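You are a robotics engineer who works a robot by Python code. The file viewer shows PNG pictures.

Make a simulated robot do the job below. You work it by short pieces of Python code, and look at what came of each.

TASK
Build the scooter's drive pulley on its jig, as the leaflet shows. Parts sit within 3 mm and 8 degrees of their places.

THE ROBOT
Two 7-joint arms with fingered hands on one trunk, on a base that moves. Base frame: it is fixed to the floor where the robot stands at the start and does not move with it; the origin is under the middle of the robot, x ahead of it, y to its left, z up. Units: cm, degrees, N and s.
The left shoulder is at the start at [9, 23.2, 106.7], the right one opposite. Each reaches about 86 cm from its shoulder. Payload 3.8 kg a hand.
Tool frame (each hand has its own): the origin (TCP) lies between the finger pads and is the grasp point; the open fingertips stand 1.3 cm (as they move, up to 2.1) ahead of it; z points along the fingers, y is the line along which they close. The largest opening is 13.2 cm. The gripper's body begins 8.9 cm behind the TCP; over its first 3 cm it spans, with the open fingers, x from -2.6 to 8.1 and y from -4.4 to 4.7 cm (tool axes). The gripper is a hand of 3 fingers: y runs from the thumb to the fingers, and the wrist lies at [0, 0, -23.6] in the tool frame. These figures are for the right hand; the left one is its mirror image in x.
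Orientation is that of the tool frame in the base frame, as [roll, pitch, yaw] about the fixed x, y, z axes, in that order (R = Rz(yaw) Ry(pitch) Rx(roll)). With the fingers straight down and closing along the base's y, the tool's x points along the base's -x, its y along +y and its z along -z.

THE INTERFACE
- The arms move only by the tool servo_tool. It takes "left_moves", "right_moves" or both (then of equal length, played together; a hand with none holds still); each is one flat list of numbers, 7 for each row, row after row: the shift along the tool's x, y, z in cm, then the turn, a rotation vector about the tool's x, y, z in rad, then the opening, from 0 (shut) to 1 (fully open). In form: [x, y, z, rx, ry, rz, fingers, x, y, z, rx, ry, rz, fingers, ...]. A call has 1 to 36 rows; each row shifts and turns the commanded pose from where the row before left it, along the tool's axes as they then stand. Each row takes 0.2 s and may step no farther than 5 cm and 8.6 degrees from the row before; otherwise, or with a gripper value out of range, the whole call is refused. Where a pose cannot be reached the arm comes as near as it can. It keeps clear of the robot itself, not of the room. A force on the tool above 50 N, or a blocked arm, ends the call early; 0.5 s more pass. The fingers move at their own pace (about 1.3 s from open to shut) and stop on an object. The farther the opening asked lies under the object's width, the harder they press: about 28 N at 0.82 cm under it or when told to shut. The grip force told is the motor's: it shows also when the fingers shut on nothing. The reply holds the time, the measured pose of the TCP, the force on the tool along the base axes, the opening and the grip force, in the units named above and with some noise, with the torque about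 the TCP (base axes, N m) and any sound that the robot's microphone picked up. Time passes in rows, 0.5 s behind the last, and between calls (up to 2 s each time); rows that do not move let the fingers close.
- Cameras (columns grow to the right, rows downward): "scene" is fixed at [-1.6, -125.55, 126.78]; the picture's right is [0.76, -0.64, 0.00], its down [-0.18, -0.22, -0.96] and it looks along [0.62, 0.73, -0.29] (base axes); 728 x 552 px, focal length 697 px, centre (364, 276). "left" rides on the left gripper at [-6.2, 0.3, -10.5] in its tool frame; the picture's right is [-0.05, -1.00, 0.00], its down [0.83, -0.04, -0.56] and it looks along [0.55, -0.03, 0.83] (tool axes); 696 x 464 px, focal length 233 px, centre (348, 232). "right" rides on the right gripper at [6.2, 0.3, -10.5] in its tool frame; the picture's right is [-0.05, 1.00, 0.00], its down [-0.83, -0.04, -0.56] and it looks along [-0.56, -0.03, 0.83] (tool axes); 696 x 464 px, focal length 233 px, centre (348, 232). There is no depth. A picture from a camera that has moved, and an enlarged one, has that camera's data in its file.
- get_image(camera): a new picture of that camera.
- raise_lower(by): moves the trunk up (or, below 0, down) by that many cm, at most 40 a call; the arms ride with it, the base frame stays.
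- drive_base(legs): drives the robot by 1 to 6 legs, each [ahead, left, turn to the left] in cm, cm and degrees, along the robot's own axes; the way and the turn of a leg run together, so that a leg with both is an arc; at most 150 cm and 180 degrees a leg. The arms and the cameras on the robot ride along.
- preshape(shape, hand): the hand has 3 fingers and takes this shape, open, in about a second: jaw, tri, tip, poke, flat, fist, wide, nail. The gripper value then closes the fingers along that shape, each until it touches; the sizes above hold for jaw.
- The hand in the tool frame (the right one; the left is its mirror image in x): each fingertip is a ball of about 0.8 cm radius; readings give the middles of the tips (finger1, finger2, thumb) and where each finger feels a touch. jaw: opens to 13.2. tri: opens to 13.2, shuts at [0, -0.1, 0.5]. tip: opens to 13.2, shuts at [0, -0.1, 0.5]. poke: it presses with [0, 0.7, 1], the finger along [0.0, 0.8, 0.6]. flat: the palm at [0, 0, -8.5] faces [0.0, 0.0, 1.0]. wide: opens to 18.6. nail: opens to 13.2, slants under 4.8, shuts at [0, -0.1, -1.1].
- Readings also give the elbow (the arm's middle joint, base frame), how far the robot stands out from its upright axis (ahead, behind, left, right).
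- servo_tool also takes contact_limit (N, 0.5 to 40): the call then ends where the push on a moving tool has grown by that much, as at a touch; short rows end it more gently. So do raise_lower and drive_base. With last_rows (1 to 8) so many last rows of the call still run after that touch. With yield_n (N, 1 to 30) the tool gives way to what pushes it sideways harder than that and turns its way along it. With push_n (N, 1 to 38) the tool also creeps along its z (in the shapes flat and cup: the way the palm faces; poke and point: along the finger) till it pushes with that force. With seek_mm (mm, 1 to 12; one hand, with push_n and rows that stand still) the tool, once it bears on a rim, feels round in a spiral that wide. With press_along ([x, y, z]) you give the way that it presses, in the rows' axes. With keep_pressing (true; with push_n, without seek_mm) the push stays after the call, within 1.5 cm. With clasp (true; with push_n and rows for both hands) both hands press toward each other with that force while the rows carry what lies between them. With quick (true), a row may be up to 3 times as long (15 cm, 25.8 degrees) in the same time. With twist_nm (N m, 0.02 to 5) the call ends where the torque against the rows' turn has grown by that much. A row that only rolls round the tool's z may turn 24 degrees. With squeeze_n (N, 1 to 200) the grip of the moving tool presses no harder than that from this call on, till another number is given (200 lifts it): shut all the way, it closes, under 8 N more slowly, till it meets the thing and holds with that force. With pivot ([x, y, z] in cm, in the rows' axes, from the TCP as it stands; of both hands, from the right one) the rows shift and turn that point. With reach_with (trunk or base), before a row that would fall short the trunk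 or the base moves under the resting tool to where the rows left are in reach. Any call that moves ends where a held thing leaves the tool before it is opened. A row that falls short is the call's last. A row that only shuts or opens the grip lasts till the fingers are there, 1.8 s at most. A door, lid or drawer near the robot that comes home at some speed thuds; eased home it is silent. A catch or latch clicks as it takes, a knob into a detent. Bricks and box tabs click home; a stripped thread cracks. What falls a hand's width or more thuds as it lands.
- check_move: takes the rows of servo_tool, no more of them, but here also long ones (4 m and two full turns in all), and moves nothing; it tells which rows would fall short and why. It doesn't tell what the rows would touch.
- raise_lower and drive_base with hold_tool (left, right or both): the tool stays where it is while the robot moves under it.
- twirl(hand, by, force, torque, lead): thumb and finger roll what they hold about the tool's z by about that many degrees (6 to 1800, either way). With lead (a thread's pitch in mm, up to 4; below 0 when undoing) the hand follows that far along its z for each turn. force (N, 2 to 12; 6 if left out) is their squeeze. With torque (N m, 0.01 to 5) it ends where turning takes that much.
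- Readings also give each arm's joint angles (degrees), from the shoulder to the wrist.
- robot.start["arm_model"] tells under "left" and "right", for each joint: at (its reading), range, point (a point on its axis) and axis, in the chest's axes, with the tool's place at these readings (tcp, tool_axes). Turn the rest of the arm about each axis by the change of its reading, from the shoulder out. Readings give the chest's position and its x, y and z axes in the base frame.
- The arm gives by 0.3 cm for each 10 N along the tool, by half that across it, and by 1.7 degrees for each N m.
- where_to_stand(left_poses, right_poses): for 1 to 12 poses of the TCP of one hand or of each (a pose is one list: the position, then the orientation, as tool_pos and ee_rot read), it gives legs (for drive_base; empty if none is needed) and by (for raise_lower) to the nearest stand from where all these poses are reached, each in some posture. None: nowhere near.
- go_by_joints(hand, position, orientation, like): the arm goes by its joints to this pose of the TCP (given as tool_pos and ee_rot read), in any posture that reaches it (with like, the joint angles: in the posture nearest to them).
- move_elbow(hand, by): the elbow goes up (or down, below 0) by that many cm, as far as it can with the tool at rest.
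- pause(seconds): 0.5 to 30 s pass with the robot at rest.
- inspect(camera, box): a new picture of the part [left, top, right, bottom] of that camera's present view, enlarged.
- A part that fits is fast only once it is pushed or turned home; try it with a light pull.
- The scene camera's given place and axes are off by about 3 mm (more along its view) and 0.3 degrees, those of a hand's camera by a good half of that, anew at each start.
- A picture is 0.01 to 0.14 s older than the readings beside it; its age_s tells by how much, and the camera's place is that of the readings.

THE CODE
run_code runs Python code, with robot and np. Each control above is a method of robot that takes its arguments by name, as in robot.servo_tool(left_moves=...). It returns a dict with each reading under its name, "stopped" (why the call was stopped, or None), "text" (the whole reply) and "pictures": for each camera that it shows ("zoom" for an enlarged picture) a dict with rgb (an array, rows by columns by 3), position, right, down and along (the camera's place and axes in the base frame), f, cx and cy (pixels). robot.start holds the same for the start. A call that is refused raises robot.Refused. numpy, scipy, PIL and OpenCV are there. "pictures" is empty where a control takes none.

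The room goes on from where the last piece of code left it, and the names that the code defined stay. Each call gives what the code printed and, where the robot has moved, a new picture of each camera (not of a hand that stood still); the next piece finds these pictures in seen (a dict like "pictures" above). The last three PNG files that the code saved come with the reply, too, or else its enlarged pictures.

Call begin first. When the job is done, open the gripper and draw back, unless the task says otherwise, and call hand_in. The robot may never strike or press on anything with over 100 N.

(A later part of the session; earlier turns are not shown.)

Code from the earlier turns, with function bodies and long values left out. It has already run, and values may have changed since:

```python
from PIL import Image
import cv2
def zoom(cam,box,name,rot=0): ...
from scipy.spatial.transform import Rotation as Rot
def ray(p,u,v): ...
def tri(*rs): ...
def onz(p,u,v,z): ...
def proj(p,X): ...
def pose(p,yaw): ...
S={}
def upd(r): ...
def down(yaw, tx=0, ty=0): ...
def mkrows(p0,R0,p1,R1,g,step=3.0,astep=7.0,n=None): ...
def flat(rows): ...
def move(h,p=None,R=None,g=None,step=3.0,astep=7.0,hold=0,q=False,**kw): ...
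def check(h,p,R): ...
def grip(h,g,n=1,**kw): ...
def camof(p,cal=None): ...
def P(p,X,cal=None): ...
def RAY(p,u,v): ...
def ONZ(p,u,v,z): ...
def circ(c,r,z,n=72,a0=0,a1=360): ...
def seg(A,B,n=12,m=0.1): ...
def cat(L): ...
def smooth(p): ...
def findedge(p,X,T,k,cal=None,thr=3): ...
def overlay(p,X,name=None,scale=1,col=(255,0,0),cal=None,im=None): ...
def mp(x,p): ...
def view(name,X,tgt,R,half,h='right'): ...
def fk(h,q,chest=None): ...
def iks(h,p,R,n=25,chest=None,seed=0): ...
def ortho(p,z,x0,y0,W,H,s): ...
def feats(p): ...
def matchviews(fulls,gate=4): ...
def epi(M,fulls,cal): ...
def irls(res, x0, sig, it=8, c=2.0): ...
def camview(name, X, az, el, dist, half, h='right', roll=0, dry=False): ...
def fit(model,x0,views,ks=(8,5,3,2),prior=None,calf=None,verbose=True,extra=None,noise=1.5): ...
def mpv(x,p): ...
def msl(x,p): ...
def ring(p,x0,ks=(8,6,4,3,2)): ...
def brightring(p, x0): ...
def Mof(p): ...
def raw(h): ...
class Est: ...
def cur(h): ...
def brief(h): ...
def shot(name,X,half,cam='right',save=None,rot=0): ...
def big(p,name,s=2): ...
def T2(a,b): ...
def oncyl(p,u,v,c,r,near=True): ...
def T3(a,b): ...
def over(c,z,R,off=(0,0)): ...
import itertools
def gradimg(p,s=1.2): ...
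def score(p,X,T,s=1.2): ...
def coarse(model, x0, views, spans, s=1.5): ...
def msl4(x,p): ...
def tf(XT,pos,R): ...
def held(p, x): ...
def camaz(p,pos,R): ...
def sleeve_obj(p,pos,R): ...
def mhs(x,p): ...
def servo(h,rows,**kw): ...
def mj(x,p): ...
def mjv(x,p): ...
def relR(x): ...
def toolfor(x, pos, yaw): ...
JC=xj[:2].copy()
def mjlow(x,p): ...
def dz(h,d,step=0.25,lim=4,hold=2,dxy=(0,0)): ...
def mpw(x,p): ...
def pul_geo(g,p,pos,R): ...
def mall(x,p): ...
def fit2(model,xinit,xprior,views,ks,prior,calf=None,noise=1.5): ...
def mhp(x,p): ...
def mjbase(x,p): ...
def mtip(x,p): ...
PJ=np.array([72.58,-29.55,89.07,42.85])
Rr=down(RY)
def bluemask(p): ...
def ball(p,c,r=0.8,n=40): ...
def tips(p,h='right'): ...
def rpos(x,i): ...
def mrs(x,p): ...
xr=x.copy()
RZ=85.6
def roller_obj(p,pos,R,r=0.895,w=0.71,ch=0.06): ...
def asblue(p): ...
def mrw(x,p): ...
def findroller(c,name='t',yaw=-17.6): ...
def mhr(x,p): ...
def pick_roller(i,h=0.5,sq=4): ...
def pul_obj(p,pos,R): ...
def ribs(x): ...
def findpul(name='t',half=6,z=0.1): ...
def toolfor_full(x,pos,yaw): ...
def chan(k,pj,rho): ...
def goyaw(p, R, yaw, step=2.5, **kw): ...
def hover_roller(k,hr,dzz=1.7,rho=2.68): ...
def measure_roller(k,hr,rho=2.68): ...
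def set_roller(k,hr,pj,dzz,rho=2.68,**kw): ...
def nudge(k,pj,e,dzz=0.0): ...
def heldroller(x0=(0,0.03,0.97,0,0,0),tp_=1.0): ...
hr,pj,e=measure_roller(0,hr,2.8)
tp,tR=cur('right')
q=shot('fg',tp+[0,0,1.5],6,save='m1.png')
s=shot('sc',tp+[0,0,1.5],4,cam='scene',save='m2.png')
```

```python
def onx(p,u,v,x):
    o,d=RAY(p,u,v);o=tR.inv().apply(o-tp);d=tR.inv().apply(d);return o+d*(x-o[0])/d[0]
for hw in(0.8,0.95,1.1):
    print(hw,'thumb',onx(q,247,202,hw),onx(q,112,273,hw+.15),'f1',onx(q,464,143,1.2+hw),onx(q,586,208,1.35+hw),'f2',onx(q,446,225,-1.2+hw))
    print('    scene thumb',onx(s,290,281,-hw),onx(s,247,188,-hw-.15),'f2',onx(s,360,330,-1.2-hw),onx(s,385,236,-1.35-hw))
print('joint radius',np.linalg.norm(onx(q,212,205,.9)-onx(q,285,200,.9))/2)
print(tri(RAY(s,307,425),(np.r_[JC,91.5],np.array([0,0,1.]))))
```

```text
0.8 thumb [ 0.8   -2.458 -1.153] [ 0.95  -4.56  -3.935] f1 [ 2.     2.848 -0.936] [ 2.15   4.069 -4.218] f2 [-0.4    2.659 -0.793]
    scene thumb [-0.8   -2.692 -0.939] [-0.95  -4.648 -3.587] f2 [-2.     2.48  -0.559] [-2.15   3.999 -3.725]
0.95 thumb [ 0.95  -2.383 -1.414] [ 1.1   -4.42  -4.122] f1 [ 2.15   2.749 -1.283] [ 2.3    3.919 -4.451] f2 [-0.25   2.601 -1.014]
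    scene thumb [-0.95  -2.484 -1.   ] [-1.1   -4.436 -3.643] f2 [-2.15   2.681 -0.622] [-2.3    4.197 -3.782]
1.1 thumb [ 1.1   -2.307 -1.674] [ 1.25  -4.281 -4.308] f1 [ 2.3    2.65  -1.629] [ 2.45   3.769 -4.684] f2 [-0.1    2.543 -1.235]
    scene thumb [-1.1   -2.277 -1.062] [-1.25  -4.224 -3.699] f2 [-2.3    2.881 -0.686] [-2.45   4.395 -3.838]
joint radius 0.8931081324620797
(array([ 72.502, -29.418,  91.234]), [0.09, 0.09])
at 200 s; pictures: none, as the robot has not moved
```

```python
def box2(a,b): return np.hypot(np.maximum(a,0),np.maximum(b,0))+np.minimum(np.maximum(a,b),0)
def box3(a,b,c): return np.sqrt(np.maximum(a,0)**2+np.maximum(b,0)**2+np.maximum(c,0)**2)+np.minimum(np.maximum(np.maximum(a,b),c),0)
def env(X,nb):
    # channel along +x, post on the +y side; nb: neighbours at +60 / -60
    r=np.hypot(X[...,0],X[...,1]);z=X[...,2]
    d=np.minimum.reduce([box2(r-1.7,z),box2(r-1.2,z-.2),box2(r-.65,z-2.4),box2(abs(r-4.745)-.155,z),z+1.0])
    def rot(a):
        c,s=np.cos(np.radians(a)),np.sin(np.radians(a));return X[...,0]*c+X[...,1]*s,-X[...,0]*s+X[...,1]*c
    for a in(30,-90,150):
        u,v=rot(a);d=np.minimum(d,box3(abs(u-4.3)-.4,abs(v)-.14,z-.55))
    for a in nb:
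        u,v=rot(a);d=np.minimum(d,box2(np.hypot(u-2.6,z+.92)-.9,abs(v)-.8))
    return d
def link(tip,sg,slant):
    d=np.array([0,sg*np.sin(np.radians(slant)),-np.cos(np.radians(slant))]);n=np.array([0,sg*np.cos(np.radians(slant)),np.sin(np.radians(slant))])
    tip=np.array(tip,float);j=tip+2.1*d;d2=np.array([0,sg*.5,-.87])
    L=[(tip+d*s,.8) for s in(0,.5,1,1.5)]+[(j+[x,0,0],.85) for x in(-.35,.35)]+[(j+d2*s,.85) for s in(1,2)]
    L+=[(tip+n*.72-d*.4+[x,0,0],.15) for x in(-.45,.45)]
    return L
def handpts(a,ys,op):
    L=link([0,-a-op,.42],-1,36)+link([1.2,ys[0]+op,.58],1,44)+link([-1.2,ys[1]+op,.58],1,44)
    return np.array([l[0] for l in L]),np.array([l[1] for l in L])
def evalgrip(kind,nb,y2=0.8,hmax=0.5,bmax=35,mar=0.06):
    best=[]
    if kind=='3pt': T=np.array([0,-1.33,.42]);F=np.array([0,1.2,.58]);u=np.array([0,1.,0]);sets=[handpts(1.33,(1.2,1.2),op) for op in(0,.3)]
    else:
        T=np.array([0,-1.25,.42]);F=np.array([1.2,1.22,.58]);u=(F-T)/np.linalg.norm(F-T);sets=[handpts(1.25,(1.22,y2),0),handpts(1.25,(1.22,1.22),.3)]
    X=np.vstack([s[0] for s in sets])-(T+F)/2;rad=np.r_[sets[0][1],sets[1][1]]
    w=np.array([0,0,1.])-u*u[2];w/=np.linalg.norm(w);v=np.cross(u,w)
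    loc=np.c_[X@v,X@u,-(X@w)]
    zs=np.arange(-1.0,1.3,0.025)
    for mir in((1,-1) if kind!='3pt' else (1,)):
      for fside in(1,-1):
        for b in np.arange(-bmax,bmax+1,5):
            cb,sb=np.cos(np.radians(b)),np.sin(np.radians(b))
            Y=loc*[mir,fside,1];Y=np.c_[Y[:,0]*cb+Y[:,2]*sb,Y[:,1],-Y[:,0]*sb+Y[:,2]*cb]
            for ph in((np.arange(-60,61,20)) if kind!='3pt' else (b,)):
                Y2=Y+hmax*np.array([np.sin(np.radians(ph)),0,np.cos(np.radians(ph))])
                for rho in(2.66,2.8,3.0,3.2,3.4):
                    Z=Y2[None]+np.c_[np.full(len(zs),rho),0*zs,zs][:,None,:]
                    ok=((env(Z,nb)-rad).min(1)>mar);bad=np.where(~ok)[0]
                    z=zs[min(bad.max()+1,len(zs)-1)] if len(bad) else zs[0]
                    best.append((round(z,2),'otherfinger '+('in' if mir>0 else 'out'),'post at '+('finger' if fside>0 else 'thumb'),int(b),int(ph),rho))
    return sorted(best,key=lambda t:(t[0],abs(t[3]),abs(t[4])))
for nb in([],[60],[-60],[60,-60]):
    print('nb',nb)
    b=evalgrip('3pt',nb);print('  3pt',b[0],[t for t in b if t[3]==0][0])
    b=evalgrip('2pt',nb)
    for key in itertools.product(('otherfinger in','otherfinger out'),('post at finger','post at thumb')): print('  2pt',[t for t in b if t[1:3]==key][0])
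```

```text
nb []
  3pt (np.float64(0.38), 'otherfinger in', 'post at finger', -15, -15, 3.4) (np.float64(0.58), 'otherfinger in', 'post at finger', 0, 0, 3.4)
  2pt (np.float64(0.9), 'otherfinger in', 'post at finger', 35, 0, 3.4)
  2pt (np.float64(0.98), 'otherfinger in', 'post at thumb', 20, 20, 3.4)
  2pt (np.float64(-0.17), 'otherfinger out', 'post at finger', -25, -40, 2.66)
  2pt (np.float64(-0.25), 'otherfinger out', 'post at thumb', -25, -20, 2.66)
nb [60]
  3pt (np.float64(0.58), 'otherfinger in', 'post at finger', 0, 0, 3.4) (np.float64(0.58), 'otherfinger in', 'post at finger', 0, 0, 3.4)
  2pt (np.float64(0.9), 'otherfinger in', 'post at finger', 35, 0, 3.4)
  2pt (np.float64(0.98), 'otherfinger in', 'post at thumb', 20, 20, 3.4)
  2pt (np.float64(0.25), 'otherfinger out', 'post at finger', -20, -40, 2.66)
  2pt (np.float64(0.18), 'otherfinger out', 'post at thumb', -15, 0, 2.66)
nb [-60]
  3pt (np.float64(0.38), 'otherfinger in', 'post at finger', -15, -15, 3.4) (np.float64(0.58), 'otherfinger in', 'post at finger', 0, 0, 3.4)
  2pt (np.float64(0.9), 'otherfinger in', 'post at finger', 35, 0, 3.4)
  2pt (np.float64(0.98), 'otherfinger in', 'post at thumb', 20, 20, 3.4)
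  2pt (np.float64(0.48), 'otherfinger out', 'post at finger', -35, -20, 2.8)
  2pt (np.float64(-0.15), 'otherfinger out', 'post at thumb', -25, -20, 2.8)
nb [60, -60]
  3pt (np.float64(0.58), 'otherfinger in', 'post at finger', 0, 0, 3.4) (np.float64(0.58), 'otherfinger in', 'post at finger', 0, 0, 3.4)
  2pt (np.float64(0.9), 'otherfinger in', 'post at finger', 35, 0, 3.4)
  2pt (np.float64(0.98), 'otherfinger in', 'post at thumb', 20, 20, 3.4)
  2pt (np.float64(0.48), 'otherfinger out', 'post at finger', -35, -20, 2.8)
  2pt (np.float64(0.18), 'otherfinger out', 'post at thumb', -15, 0, 2.66)
at 200 s; pictures: none, as the robot has not moved
```

```python
def rollerpose(k,pj,hr,beta,rho,z):
    # beta>0: the hand leans toward the shaft
    th=pj[3]-30+60*k;Rc=Rot.from_euler('z',th,degrees=True)
    Ro=Rc*Rot.from_euler('y',-beta,degrees=True)*Rot.from_euler('z',180*(k%2),degrees=True)
    R=Ro*relR(hr).inv();c=pj[:3]+Rc.apply([rho,0,z])
    return c-R.apply(hr[:3]),R
def tiplinks(ft,op,spare=None):
    f=[list(t) for t in ft]
    L=link([0,f[2][1]-op,f[2][2]],-1,36)+link([1.2,f[0][1]+op,f[0][2]],1,44)+link([-1.2,f[1][1]+op,f[1][2]],1,44)
    if op>0: L+=link([1.2,max(f[0][1],f[1][1])+op,.55],1,42)+link([-1.2,max(f[0][1],f[1][1])+op,.55],1,42)
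    return np.array([l[0] for l in L]),np.array([l[1] for l in L])
def plan_roller(k,hr,ft,filled,mar=0.08,bmax=25,show=3):
    sg=1 if k%2==0 else -1
    nb=[60*sg*d for d in(1,-1) if (k+d)%6 in filled]
    sets=[tiplinks(ft,0),tiplinks(ft,0.3)];X=np.vstack([s[0] for s in sets]);rad=np.concatenate([s[1] for s in sets])
    zs=np.arange(-0.9,1.3,0.02);out=[];pj0=np.array([0,0,0,30-60*k])
    for b in np.arange(0,bmax+1,2.5):
        for rho in(2.68,2.8,2.9,3.0,3.2):
            t,R=rollerpose(k,pj0,hr,b,rho,0);Y=(R.apply(X)+t)*[1,sg,1]
            D=env(Y[None]+np.c_[0*zs,0*zs,zs][:,None,:],nb)-rad
            bad=np.where(D.min(1)<mar)[0];i=min(bad.max()+1,len(zs)-1) if len(bad) else 0
            out.append((round(float(zs[i]),2),float(b),rho,int(D[i].argmin())))
    out.sort(key=lambda o:o[0]+0.006*o[1]+0.1*(o[2]-2.68))
    print(nb,out[:show]);return out[0]
ft=[[1.23,1.26,.66],[-1.2,1.03,.55],[0,-1.32,.42]]
for k in(1,3,5):
    z,b,rho,_=plan_roller(k,hr,ft,[])
    t,R=rollerpose(k,PJ,hr,b,rho,z);print(k,t,R.as_euler('xyz',degrees=True))
    for m,q_,e_ in [s_ for s_ in iks('right',t,R,n=12) if s_[1][5]>0 and s_[1][0]>40][:2]: print('   ',round(m),np.round(q_))
for k in(0,2,4):
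    hm=hr*[-1,1,1,1,1,-1];t,R=rollerpose(k,PJ,hm,20,2.7,0);print(k,t,R.as_euler('xyz',degrees=True))
    for m,q_,e_ in [s_ for s_ in iks('right',t,R,n=12) if s_[1][5]>0 and s_[1][0]>40][:2]: print('   ',round(m),np.round(q_))
```

```text
[] [(0.38, 10.0, 2.68, 79), (0.4, 12.5, 2.68, 10), (0.46, 7.5, 2.68, 28)]
1 [ 73.548 -26.946  90.292] [ 176.434    9.676 -121.926]
    43 [103.  36. -82.  88. -83.  72.  88.]
    36 [ 97.  35. -73.  88. -90.  79.  89.]
[] [(0.38, 10.0, 2.68, 79), (0.4, 12.5, 2.68, 10), (0.46, 7.5, 2.68, 28)]
3 [ 69.841 -30.014  90.292] [176.434   9.676  -1.926]
    33 [112.  32. -94.  83. -71.  82. -34.]
    21 [101.  31. -77.  83. -84.  94. -31.]
[] [(0.38, 10.0, 2.68, 79), (0.4, 12.5, 2.68, 10), (0.46, 7.5, 2.68, 28)]
5 [ 74.351 -31.69   90.292] [176.434   9.676 118.074]
    27 [ 107.   35.  -86.   91.  -94.   81. -145.]
    26 [ 122.   33. -107.   91.  -80.   64. -146.]
0 [ 75.125 -28.809  89.916] [173.744 -19.332  28.302]
    42 [ 116.   39. -101.  102. -100.   55.  -40.]
    42 [ 100.   40.  -81.  102. -109.   71.  -45.]
2 [ 70.666 -27.717  89.916] [173.744 -19.332 148.302]
    1 [ 137.   18. -146.   78.    4.   54.  127.]
    0 [  74.   17.  -32.   78. -109.  115.  169.]
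4 [ 71.949 -32.125  89.916] [173.744 -19.332 -91.698]
    16 [107.  24. -86.  76. -89.  99.  61.]
    8 [100.  23. -75.  76. -98. 107.  60.]
at 200 s; pictures: none, as the robot has not moved
```

```python
tp,tR=cur('right');move('right',[tp[0],tp[1],95.5],tR,q=True)
c=rpos(xr,0).copy();c[2]=RZ;c[:2]+=0.25*np.array([0.3,0.954])
t,R=toolfor_full(hr,c,-17.6)
move('right',np.r_[t[:2],95],R,step=2.5,q=True);move('right',t+[0,0,0.9],R,step=1.5,hold=3)
hr,sc,q=heldroller(hr);print(hr)
p=shot('t',c,3)
rails=lambda: np.vstack([seg(c+[0,0,-.72]+Rot.from_euler('z',-17.6,degrees=True).apply([s_,-3,0]),c+[0,0,-.72]+Rot.from_euler('z',-17.6,degrees=True).apply([s_,2,0]),30)[0] for s_ in(.76,-.76)])
overlay(p,np.vstack([rails(),mhr(hr,p)[0]]),'m1.png',scale=2);
```

```text
right: p=[58.04, -23.47, 87.39] r=[179.0, -0.0, -32.2] F=[0.0, 0.07, -0.36] M=[-0.03, 0.02, 0.0] w=0.75 gf=3.8 stop=None
[  0.279   0.073   0.807   1.065  -0.    -14.875]
at 204 s; pictures: scene, right, m1.png
```

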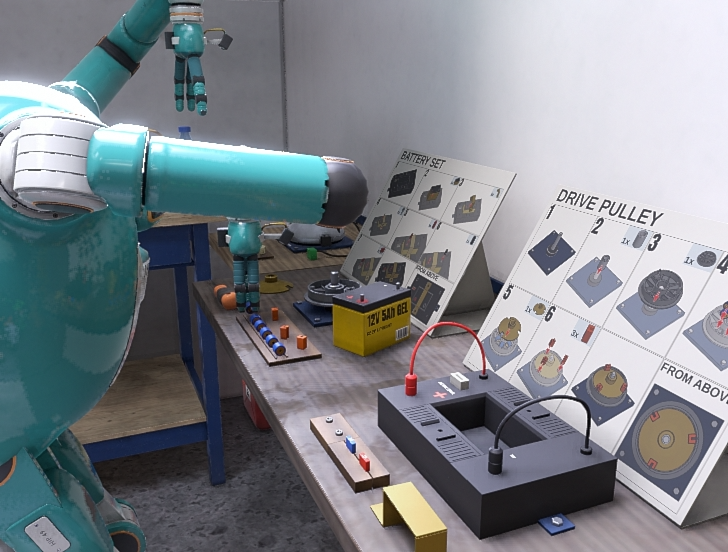

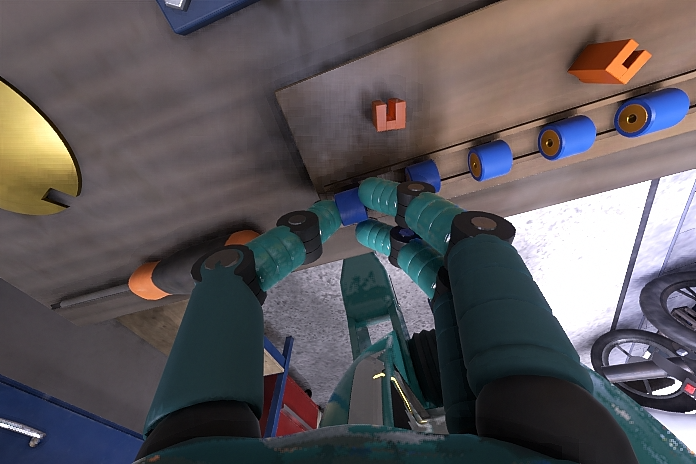

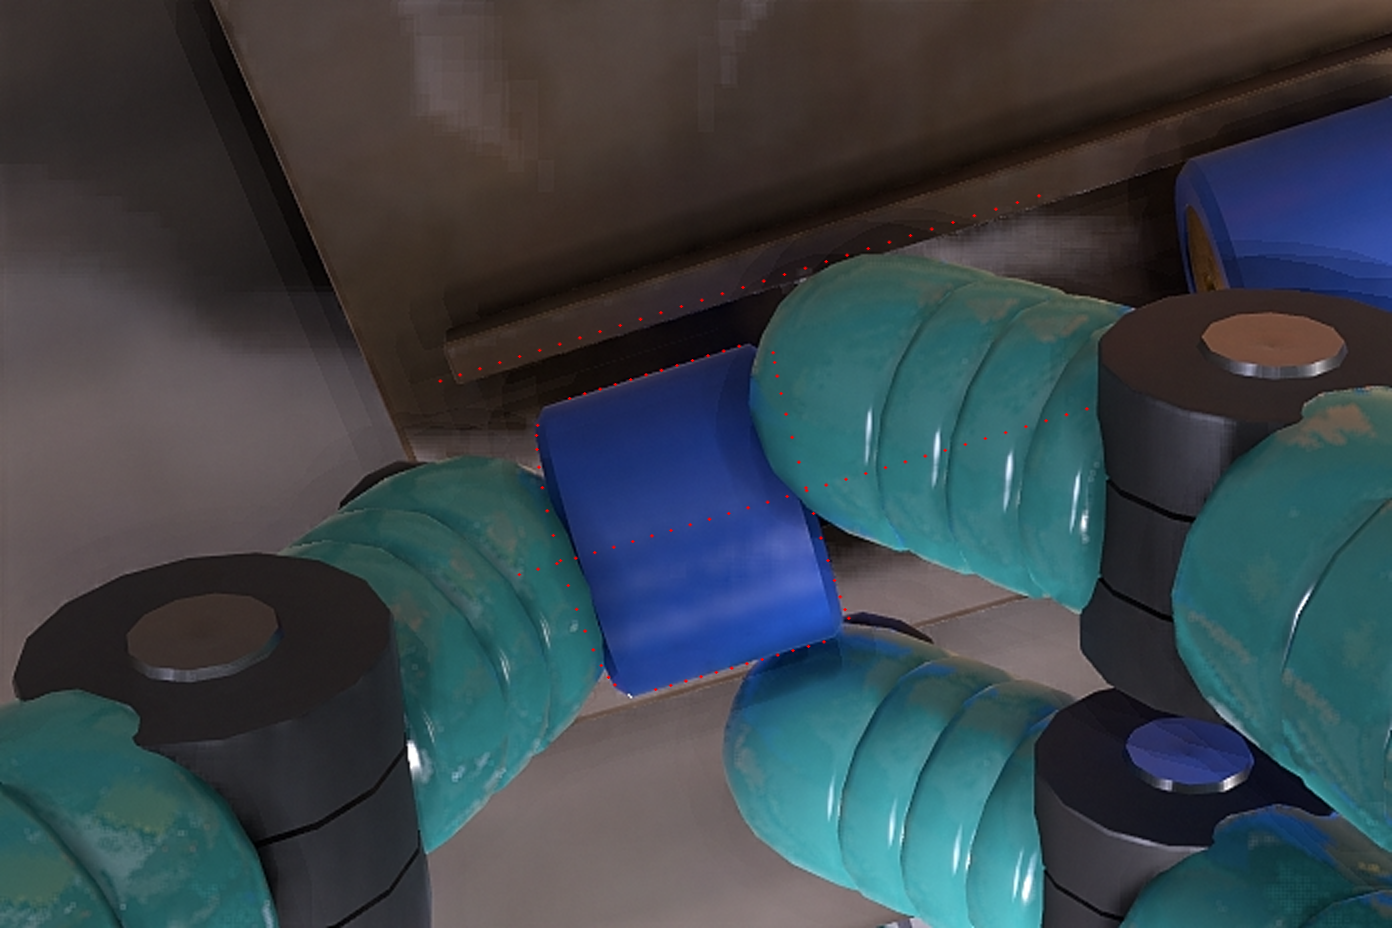

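```python
t,R=toolfor_full(hr,c+Rot.from_euler('z',-17.6,degrees=True).apply([-0.02,0,0.15]),-17.6)
r=move('right',t,R,step=0.25,hold=3,contact_limit=2)
hr,sc,q=heldroller(hr);pos,Ro=held(q,hr);print('before',pos,Ro.as_euler('xyz',degrees=True))
r=grip('right',0.14,3);print(r['right_fingertips'],r['right_width'])
x,sc,p=findroller(c);print('after',x,sc,Rot.from_euler('z',17.6,degrees=True).apply(x[:3]-pos))
overlay(p,mrw(x,p)[0],'m1.png')
tp,tR=cur('right');move('right',tp+[0,0,2.5],tR,step=0.6,hold=1)
```

```text
right: p=[57.87, -23.44, 86.68] r=[179.1, -0.1, -32.5] F=[0.6, -0.2, 1.1] M=[0.0, -0.02, 0.0] w=0.89 gf=4.3 stop=stopped in row 5 (right hand): the force on the tool changed by as much as was asked; the commanded pose now lies on the row's line, as far along as the tool got
before [ 57.985 -23.698  85.821] [  0.195  -0.042 -14.82 ]
[[1.19, 1.62, 0.48], [-1.23, 1.6, 0.51], [-0.06, -1.89, 0.43]] 1.84
after [ 57.946 -23.631  85.618 -17.377] 3.841882249793284 [-0.058  0.052 -0.203]
right: p=[57.83, -23.42, 89.08] r=[179.1, 0.0, -32.5] F=[0.0, -0.4, -1.2] M=[-0.03, 0.0, 0.03] w=1.86 gf=0.1 stop=None
at 209 s; pictures: scene, right, m1.png
```

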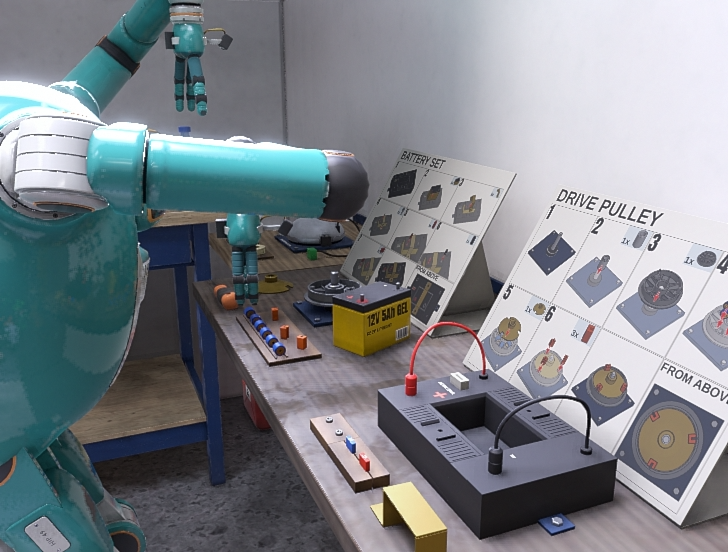

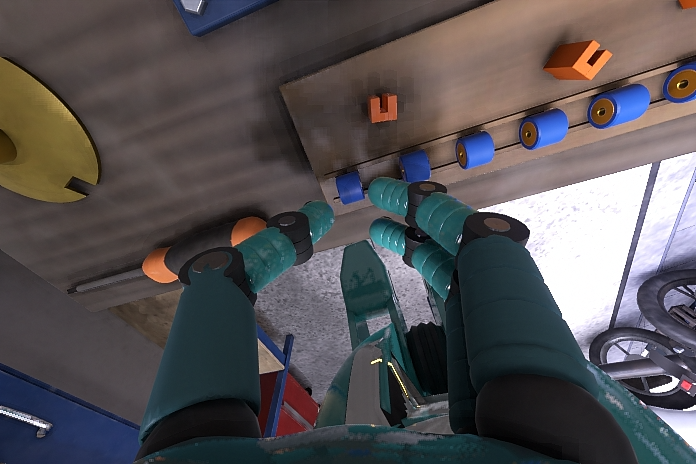

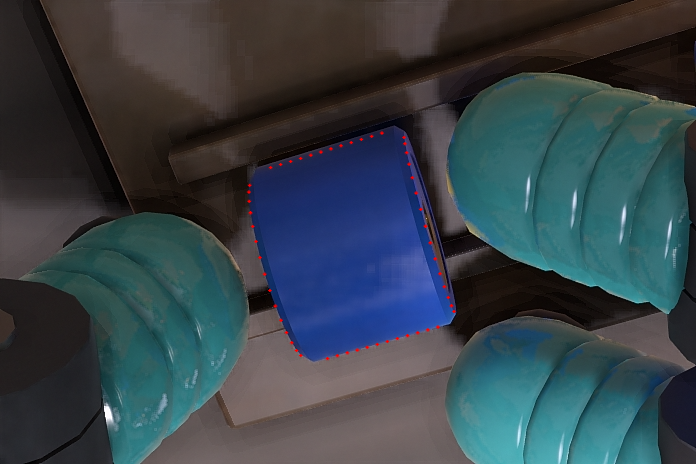

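```python
R26=down(-17.6-25.9)
c=x[:3].copy();hv=[]
for z,dx in[(89.1,0),(87.9,0),(93,0),(91,4),(90,-2.5)]:
    move('right',np.r_[c[:2],z]+Rr.apply([dx,0,0]),Rr,g=0.3,step=1,hold=3,q=True)
    hv.append(shot('t',c,2))
def mrz(x,p):
    i=[id(q) for q in hv].index(id(p));return roller_obj(p,x[:3]+x[7+3*i:10+3*i],Rot.from_euler('z',x[3],degrees=True),x[4],x[5],x[6])
x0=np.r_[c[:2],85.65,-17.5,.895,.71,.06,np.zeros(15)];xi=x0.copy()
for i,p in enumerate(hv):
    y,sc=coarse(mrw,x0[:4],[asblue(p)],{0:(.3,.03),1:(.3,.03)});xi[7+3*i:9+3*i]=y[:2]-x0[:2]
x,sd=fit2(mrz,xi,x0,hv,(6,4,3,2,2),[.5,.5,.5,2,.1,.1,.02]+[.06]*15);print(x[:7],sd[:7]);print(x[7:].reshape(-1,3))
ims=[overlay(p,mrz(x,p)[0]) for p in hv];Image.fromarray(np.vstack([np.hstack(ims[:2]),np.hstack(ims[3:5])])).save('m1.png')
```

```text
n 270 med 0.24 in1px 1.0
[ 58.097 -23.637  85.829 -17.797   0.891   0.693   0.064] [0.066 0.034 0.155 0.151 0.01  0.008 0.018]
[[-0.002 -0.075 -0.008]
 [ 0.061 -0.026 -0.012]
 [ 0.011 -0.033 -0.027]
 [-0.004  0.094 -0.022]
 [-0.064  0.04   0.071]]
at 217 s; pictures: scene, right, m1.png
```

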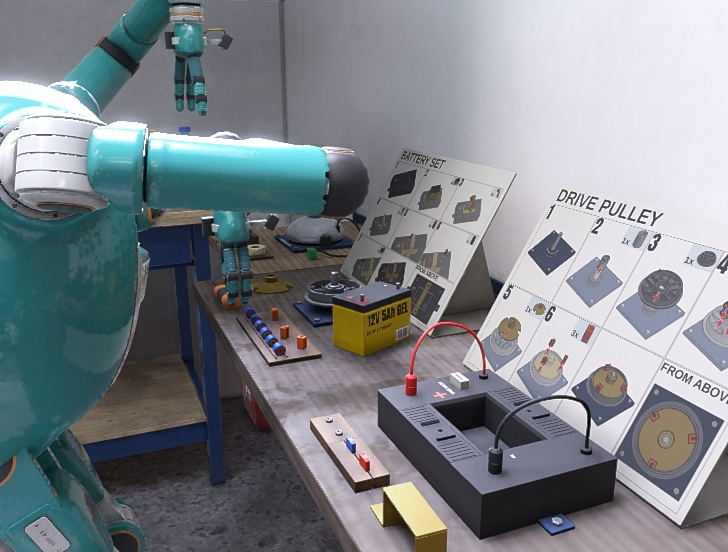

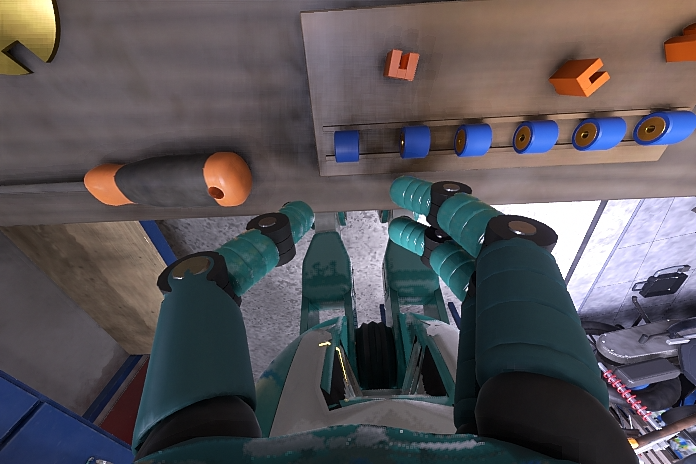

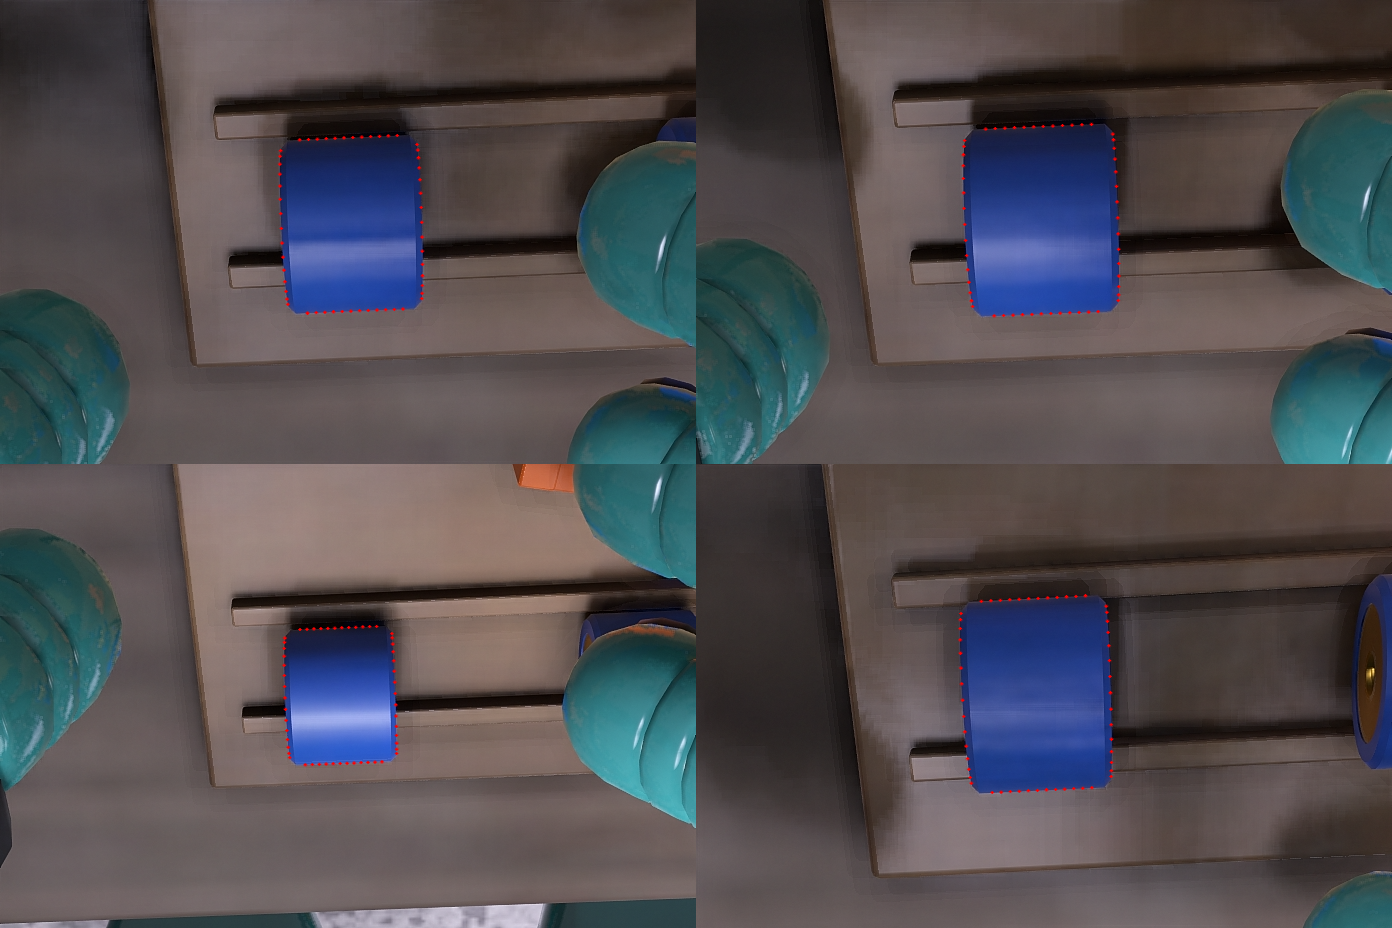

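```python
RZ=85.72
def roller_obj(p,pos,R,r=0.9,w=0.70,ch=0.065):
    o=R.inv().apply(camof(p)[0]-pos);a=np.arctan2(o[2],o[0]);d=np.hypot(o[0],o[2]);b=np.arccos(r/d);L=[]
    for s in(1,-1):
        q=r*np.array([np.cos(a+s*b),0,np.sin(a+s*b)]);L.append(seg(q+[0,-w+ch,0],q+[0,w-ch,0],12))
    for s in(1,-1):
        t=a+np.radians(np.linspace(-70,70,15))+(np.pi if s*o[1]>w else 0);rr,yy=r-ch,s*w
        L.append((np.c_[rr*np.cos(t),np.full(15,yy),rr*np.sin(t)],np.c_[-np.sin(t),0*t,np.cos(t)]))
    return tf(cat(L),pos,R)
def pick2(c,h=0.52,sq=4,bias=0.14,g=0.137):
    c=np.r_[c[:2],RZ];u=np.array([np.sin(np.radians(25.9)),np.cos(np.radians(25.9))])
    aim=np.array([0.6,-0.08])+u*bias
    move('right',over(c,88.6,R26,aim),R26,g=g,step=2,hold=3,q=True)
    x,sc,p=findroller(c);print('seen',x,round(sc,2))
    if sc<3.2: return None,p
    for z in(87.7,RZ+h+0.48):
        r=move('right',over(x,z,R26,aim),R26,step=0.35,hold=3,contact_limit=2.5,q=True)
        if r['stopped']: print(brief('right'),r.get('right_touch'));return None,shot('t',c,2)
        x,sc,p=findroller(np.r_[x[:2],RZ]);tp,tR=cur('right');loc=tR.inv().apply(x[:3]-tp);print('in tool',loc,'aim',aim,round(x[3],1),round(sc,2),r['right_mean force'])
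        if sc<2.6 or np.abs(loc[:2]-aim).max()>0.3: return None,p
    aim=np.array([0.6,-0.08])
    move('right',tp+tR.apply([loc[0]-aim[0],loc[1]-aim[1],0]),R26,g=0.11,hold=2,q=True)
    r=grip('right',0.0,4,squeeze_n=sq);print(brief('right'),r['right_fingertips'],r.get('right_touch'))
    tp,tR=cur('right');r=move('right',tp+[0,0,2.4],R26,step=0.6,hold=3);print(r['right_fingertips'],r.get('right_touch'))
    x,sc,p=heldroller([0.6,-0.05,0.5+h,1.5,0,-26]);print('held',x,round(sc,2))
    return x,p
hr,p=pick2(x[:3])
overlay(p,mhr(hr,p)[0] if hr is not None else np.zeros((1,3)),'m1.png',scale=2)
s=shot('sc',cur('right')[0],3,cam='scene',save='m2.png')
```

```text
seen [ 58.01  -23.633  85.744 -17.687] 4.26
in tool [0.69  0.061 1.93 ] aim [0.661 0.046] -17.2 4.08 [0.02, 0.25, -0.04]
in tool [0.682 0.01  0.997] aim [0.661 0.046] -17.7 4.56 [-0.06, 0.0, 0.01]
right: p=[57.56, -23.31, 86.74] r=[180.0, 0.0, -43.5] F=[-0.01, -0.04, 0.16] M=[-0.01, 0.01, 0.02] w=0.45 gf=4.1 stop=None [[1.22, 1.29, 0.61], [-1.17, 0.63, 0.42], [0.04, -1.2, 0.39]] [[0.91, 0.68, 0.5], None, [0.31, -0.57, 0.45]]
right: p=[57.57, -23.3, 89.15] r=[180.0, 0.0, -43.5] F=[0.06, 0.0, 0.33] M=[-0.01, 0.02, 0.0] w=0.45 gf=3.9 stop=None
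[[1.22, 1.29, 0.61], [-1.17, 0.63, 0.42], [0.04, -1.2, 0.39]] [[0.91, 0.71, 0.49], None, [0.23, -0.56, 0.43]]
held [  0.669   0.048   1.006   1.464   0.    -28.523] 3.57
at 225 s; pictures: scene, right, m1.png, m2.png
```

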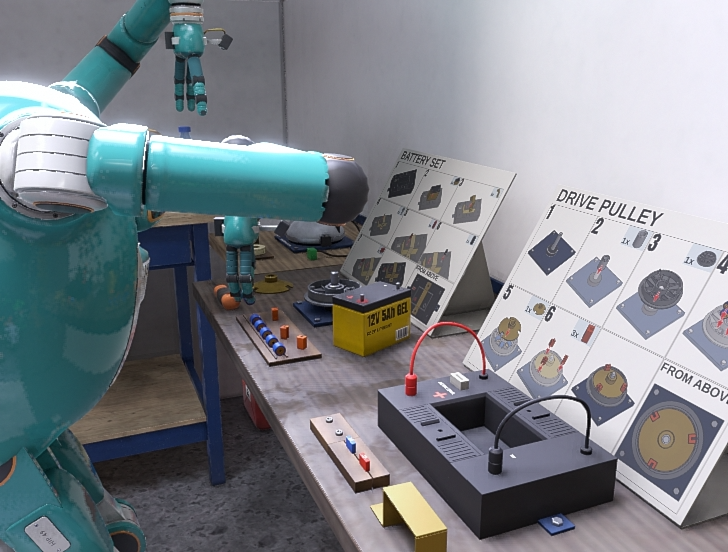

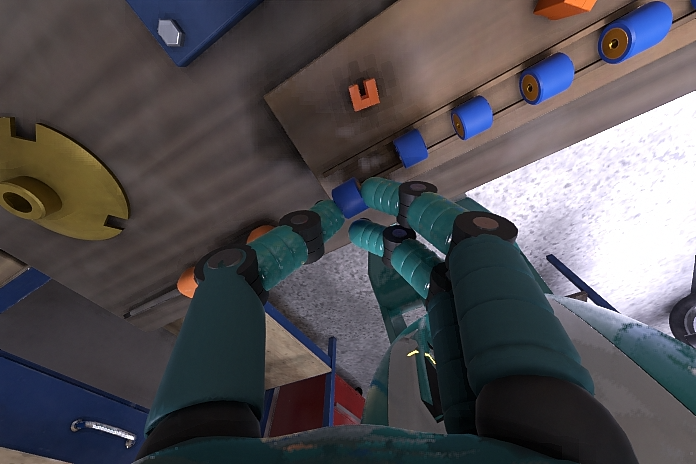

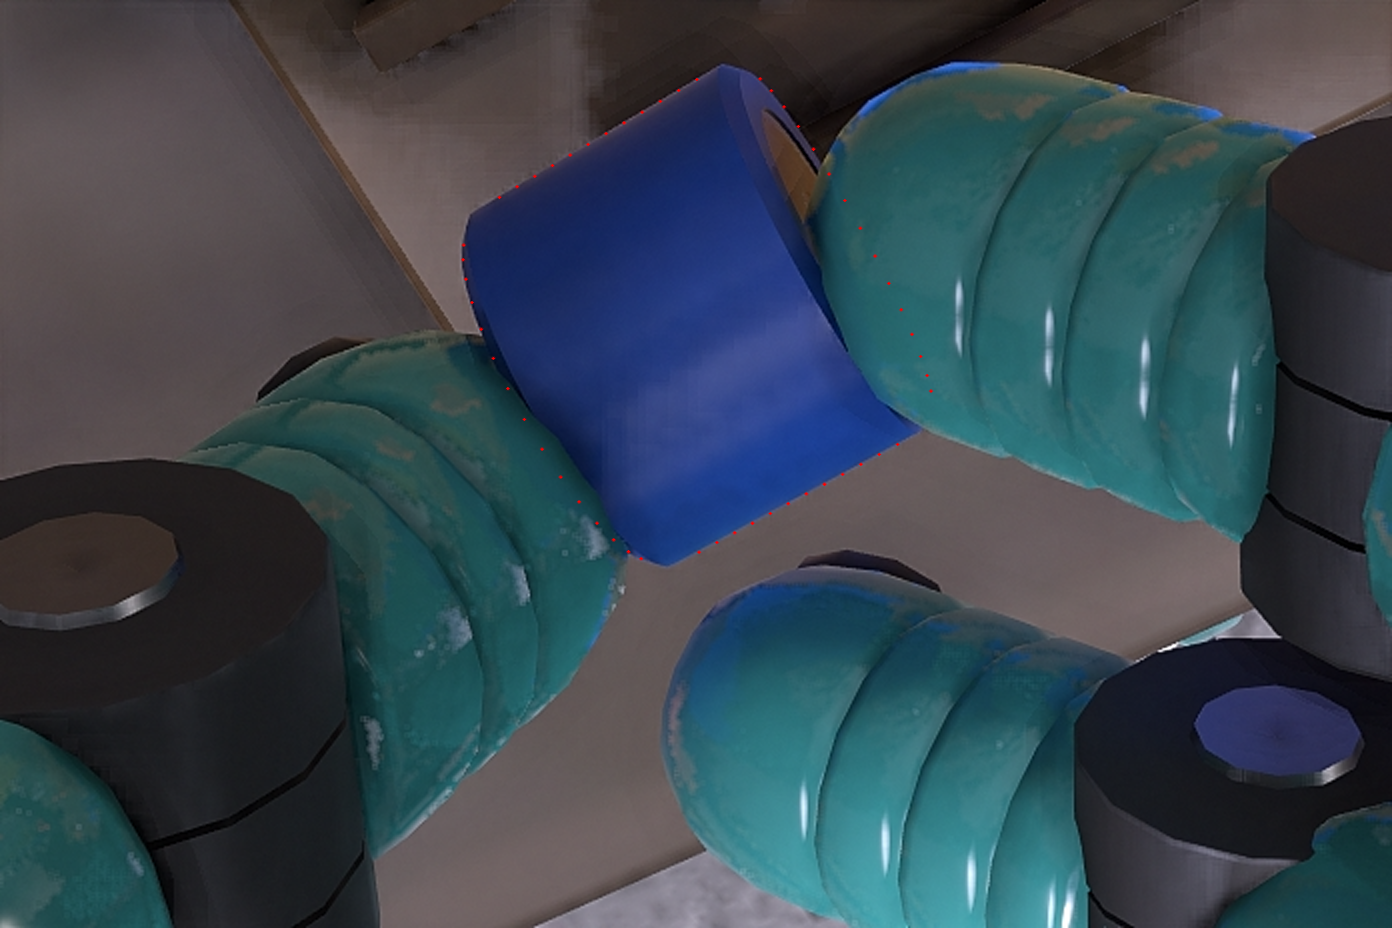

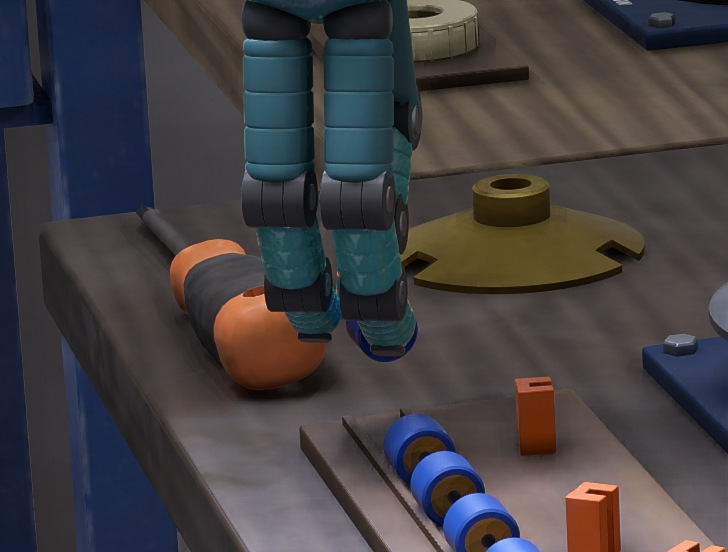

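```python
def rollerpose(k,pj,hr,beta,rho,z):
    th=pj[3]-30+60*k;Rc=Rot.from_euler('z',th,degrees=True)
    Ro=Rc*Rot.from_euler('y',-beta,degrees=True)*Rot.from_euler('z',180,degrees=True)
    R=Ro*relR(hr).inv();c=pj[:3]+Rc.apply([rho,0,z])
    return c-R.apply(hr[:3]),R
def tiplinks(ft,op):
    f=[list(t) for t in ft]
    if op==0: L=link([0,f[2][1],f[2][2]],-1,36)+link([1.2,f[0][1],f[0][2]],1,44)+link([-1.2,f[1][1],f[1][2]],1,48)
    else: L=link([0,-op-.05,.42],-1,35)+link([1.2,op,.5],1,41)+link([-1.2,op,.5],1,41)
    return np.array([l[0] for l in L]),np.array([l[1] for l in L])
def plan_roller(k,hr,ft,filled,mar=0.08,bmax=25,show=3,op=1.62):
    sg=1 if k%2==0 else -1
    nb=[60*sg*d for d in(1,-1) if (k+d)%6 in filled]
    sets=[tiplinks(ft,0),tiplinks(ft,op)];X=np.vstack([s[0] for s in sets]);rad=np.concatenate([s[1] for s in sets])
    zs=np.arange(-0.9,1.3,0.02);out=[];pj0=np.array([0,0,0,30-60*k])
    for b in np.arange(0,bmax+1,2.5):
        for rho in(2.7,2.8,2.9,3.0,3.2):
            t,R=rollerpose(k,pj0,hr,b,rho,0);Y=(R.apply(X)+t)*[1,sg,1]
            D=env(Y[None]+np.c_[0*zs,0*zs,zs][:,None,:],nb)-rad
            bad=np.where(D.min(1)<mar)[0];i=min(bad.max()+1,len(zs)-1) if len(bad) else 0
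            out.append((round(float(zs[i]),2),float(b),rho,int(D[max(i-1,0)].argmin())))
    out.sort(key=lambda o:o[0]+0.006*o[1]+0.1*(o[2]-2.68))
    if show:print(k,nb,out[:show])
    return out[0]
ft=S['right_fingertips']
for k in(0,1):
    for filled in([],[(k+1)%6],[(k-1)%6],[(k+1)%6,(k-1)%6]): plan_roller(k,hr,ft,filled)
for k in range(6):
    t,R=rollerpose(k,PJ,hr,20,2.8,0);print(k,t,R.as_euler('xyz',degrees=True))
    for m,q_,e_ in [s_ for s_ in iks('right',t,R,n=14) if s_[1][5]>0 and s_[1][0]>40][:3]: print('   ',round(m),np.round(q_))
```

```text
0 [] [(0.54, 25.0, 2.8, 40), (0.56, 25.0, 2.7, 48), (0.58, 22.5, 2.8, 40)]
0 [60] [(0.54, 25.0, 2.8, 40), (0.56, 25.0, 2.7, 48), (0.58, 22.5, 2.8, 40)]
0 [-60] [(0.64, 15.0, 2.8, 40), (0.66, 12.5, 2.8, 40), (0.64, 17.5, 2.8, 39)]
0 [60, -60] [(0.64, 15.0, 2.8, 40), (0.66, 12.5, 2.8, 40), (0.64, 17.5, 2.8, 39)]
1 [] [(-0.28, 20.0, 2.7, 59), (-0.26, 20.0, 2.8, 29), (-0.26, 22.5, 2.7, 39)]
1 [-60] [(-0.26, 20.0, 2.8, 29), (-0.26, 22.5, 2.8, 39), (-0.2, 17.5, 2.7, 59)]
1 [60] [(0.42, 0.0, 2.8, 39), (0.46, 0.0, 2.7, 59), (0.46, 2.5, 2.7, 39)]
1 [-60, 60] [(0.42, 0.0, 2.8, 39), (0.46, 0.0, 2.7, 59), (0.46, 2.5, 2.7, 39)]
0 [ 75.567 -29.263  90.203] [168.677  17.488 162.807]
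    6 [  64.   15.  -30.  100. -145.  109.  148.]
    1 [ 147.   18. -146.  101.  -40.   11.  152.]
1 [ 73.825 -26.82   90.203] [ 168.677   17.488 -137.193]
    48 [112.  42. -99.  92. -67.  50.  94.]
    33 [ 82.  35. -55.  91. -98.  82.  98.]
    24 [  76.   29.  -45.   91. -106.   91.   97.]
2 [ 70.838 -27.107  90.203] [168.677  17.488 -77.193]
    37 [105.  33. -88.  75. -61.  78.  29.]
    29 [ 98.  32. -75.  75. -71.  86.  32.]
    22 [ 91.  29. -64.  75. -81.  93.  34.]
3 [ 69.593 -29.837  90.203] [168.677  17.488 -17.193]
    28 [ 115.   24. -102.   69.  -58.   87.  -29.]
    24 [111.  25. -95.  69. -65.  91. -27.]
    17 [105.  25. -84.  69. -74.  98. -24.]
4 [ 71.335 -32.28   90.203] [168.677  17.488  42.807]
    25 [114.  25. -97.  80. -81.  90. -74.]
    17 [107.  25. -86.  80. -90.  98. -73.]
    16 [106.  25. -85.  80. -91.  99. -73.]
5 [ 74.322 -31.993  90.203] [168.677  17.488 102.807]
    39 [ 123.   31. -108.   96.  -92.   67. -119.]
    31 [ 107.   33.  -88.   96. -105.   84. -122.]
    30 [ 129.   28. -117.   96.  -85.   59. -120.]
at 225 s; pictures: none, as the robot has not moved
```

```python
def rollerpose(k,pj,hr,beta,rho,z):
    th=pj[3]-30+60*k;Rc=Rot.from_euler('z',th,degrees=True)
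    Ro=Rc*Rot.from_euler('y',-beta,degrees=True)*Rot.from_euler('z',180*(k%2),degrees=True)
    R=Ro*relR(hr).inv();c=pj[:3]+Rc.apply([rho,0,z])
    return c-R.apply(hr[:3]),R
def nonteal(p,X,m=5):
    if 'teal' not in p:
        hsv=cv2.cvtColor(p['rgb'],cv2.COLOR_RGB2HSV)
        t=((hsv[...,0]>78)&(hsv[...,0]<101)&(hsv[...,1]>60)).astype(np.uint8)
        p['teal']=cv2.dilate(cv2.morphologyEx(t,cv2.MORPH_OPEN,np.ones((3,3))),np.ones((m,m)))
    uv=P(p,X).astype(int);H,W=p['teal'].shape
    return p['teal'][np.clip(uv[:,1],0,H-1),np.clip(uv[:,0],0,W-1)]==0
def masked(model,x0,p):
    keep=nonteal(p,model(x0,p)[0])
    return lambda x,q:tuple(a[keep] for a in model(x,q))
def findpul(name='t',half=6,z=0.1):
    p=shot(name,PJ[:3]+[0,0,-0.3],half);m=masked(mpw,PJ,p)
    x,sc=coarse(m,PJ,[p],{0:(.3,.05),1:(.3,.05),2:(.15,.075)});x,sc=coarse(m,x,[p],{3:(6,.5)});x=fit(masked(mpw,x,p),x,[p],ks=(4,3,2,2),prior=[.2,.2,z,2],verbose=True)
    return x,p
def heldroller(x0,tp_=1.0):
    tp,tR=cur('right');p=shot('hr',tp+tR.apply([x0[0],0,0.9]),1.6);q=asblue(p);m=masked(mhr,x0,p)
    x,sc=coarse(m,x0,[q],{0:(.16,.04),1:(.16,.04),5:(6,3)},s=2);x=fit(masked(mhr,x,p),x,[q],ks=(8,5,4,3),prior=[.15,.2,.02,tp_*0.2,0.001,10],verbose=False)
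    return x,sc,p
def measure_roller(k,hr,rho,refit=True):
    h2,sc,q=heldroller(hr);pj,p=findpul()
    if refit and sc>3: hr=h2
    pos,Ro=held(p,hr);th=pj[3]-30+60*k;Rc=Rot.from_euler('z',th,degrees=True)
    e=Rc.inv().apply(pos-pj[:3])-[rho,0,0];ax=(Rc.inv()*Ro).apply([0,1,0]);ax*=np.sign(ax[1])
    print('held',h2,round(sc,1),'| pulley',pj,'\n   roller in channel frame',e,'yaw',round(np.degrees(np.arctan2(-ax[0],ax[1])),1),'tilt',round(np.degrees(np.arcsin(ax[2])),1),S['right_joint angles'])
    im=overlay(p,np.vstack([mpw(pj,p)[0],ribs(pj),mhr(hr,p)[0]]));im2=overlay(q,np.vstack([ribs(pj),mhr(hr,q)[0]]))
    Image.fromarray(np.hstack([im,im2])).save('m1.png')
    return hr,pj,e
def hover_roller(k,hr,b,rho,z):
    tp,tR=cur('right');move('right',[tp[0],tp[1],95.5],tR,step=1.5,q=True)
    t0,R0_=rollerpose(k,PJ,hr,0,rho,0);yaw=R0_.as_euler('xyz',degrees=True)[2]
    goyaw(np.r_[t0[:2],95.5],R0_,yaw,hold=1,q=True)
    t,R=rollerpose(k,PJ,hr,b,rho,z);tt=np.r_[t[:2],94.5]
    c=check('right',tt,R)
    if not c.startswith('every'): print(c);return False
    move('right',tt,R,astep=4,q=True)
    c=check('right',t+[0,0,-1.2],R)
    if not c.startswith('every'): print(c);return False
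    move('right',t,R,step=0.8,hold=3,contact_limit=3);return True
hr,sc,q=heldroller(hr);print(hr,sc)
K,B,RHO=1,20,2.75
if hover_roller(K,hr,B,RHO,0.8):
    hr,pj,e=measure_roller(K,hr,RHO)
s=shot('sc',cur('right')[0],4,cam='scene',save='m2.png')
```

```text
[  0.675   0.046   0.994   1.409   0.    -28.489] 4.83544407978159
right: p=[73.8, -26.83, 90.95] r=[168.7, 17.5, -137.2] F=[0.04, -0.07, -0.39] M=[0.0, -0.01, 0.02] w=0.45 gf=3.7 stop=None
n 198 med 0.23 in1px 0.97
held [  0.663  -0.022   0.989   1.419   0.    -28.085] 3.0 | pulley [ 72.502 -29.496  89.036  43.01 ] 
   roller in channel frame [ 0.047 -0.079  0.743] yaw -0.3 tilt 0.0 [86.0, 36.8, -59.7, 91.5, -94.3, 78.7, 99.4]
at 233 s; pictures: scene, right, m1.png, m2.png
```

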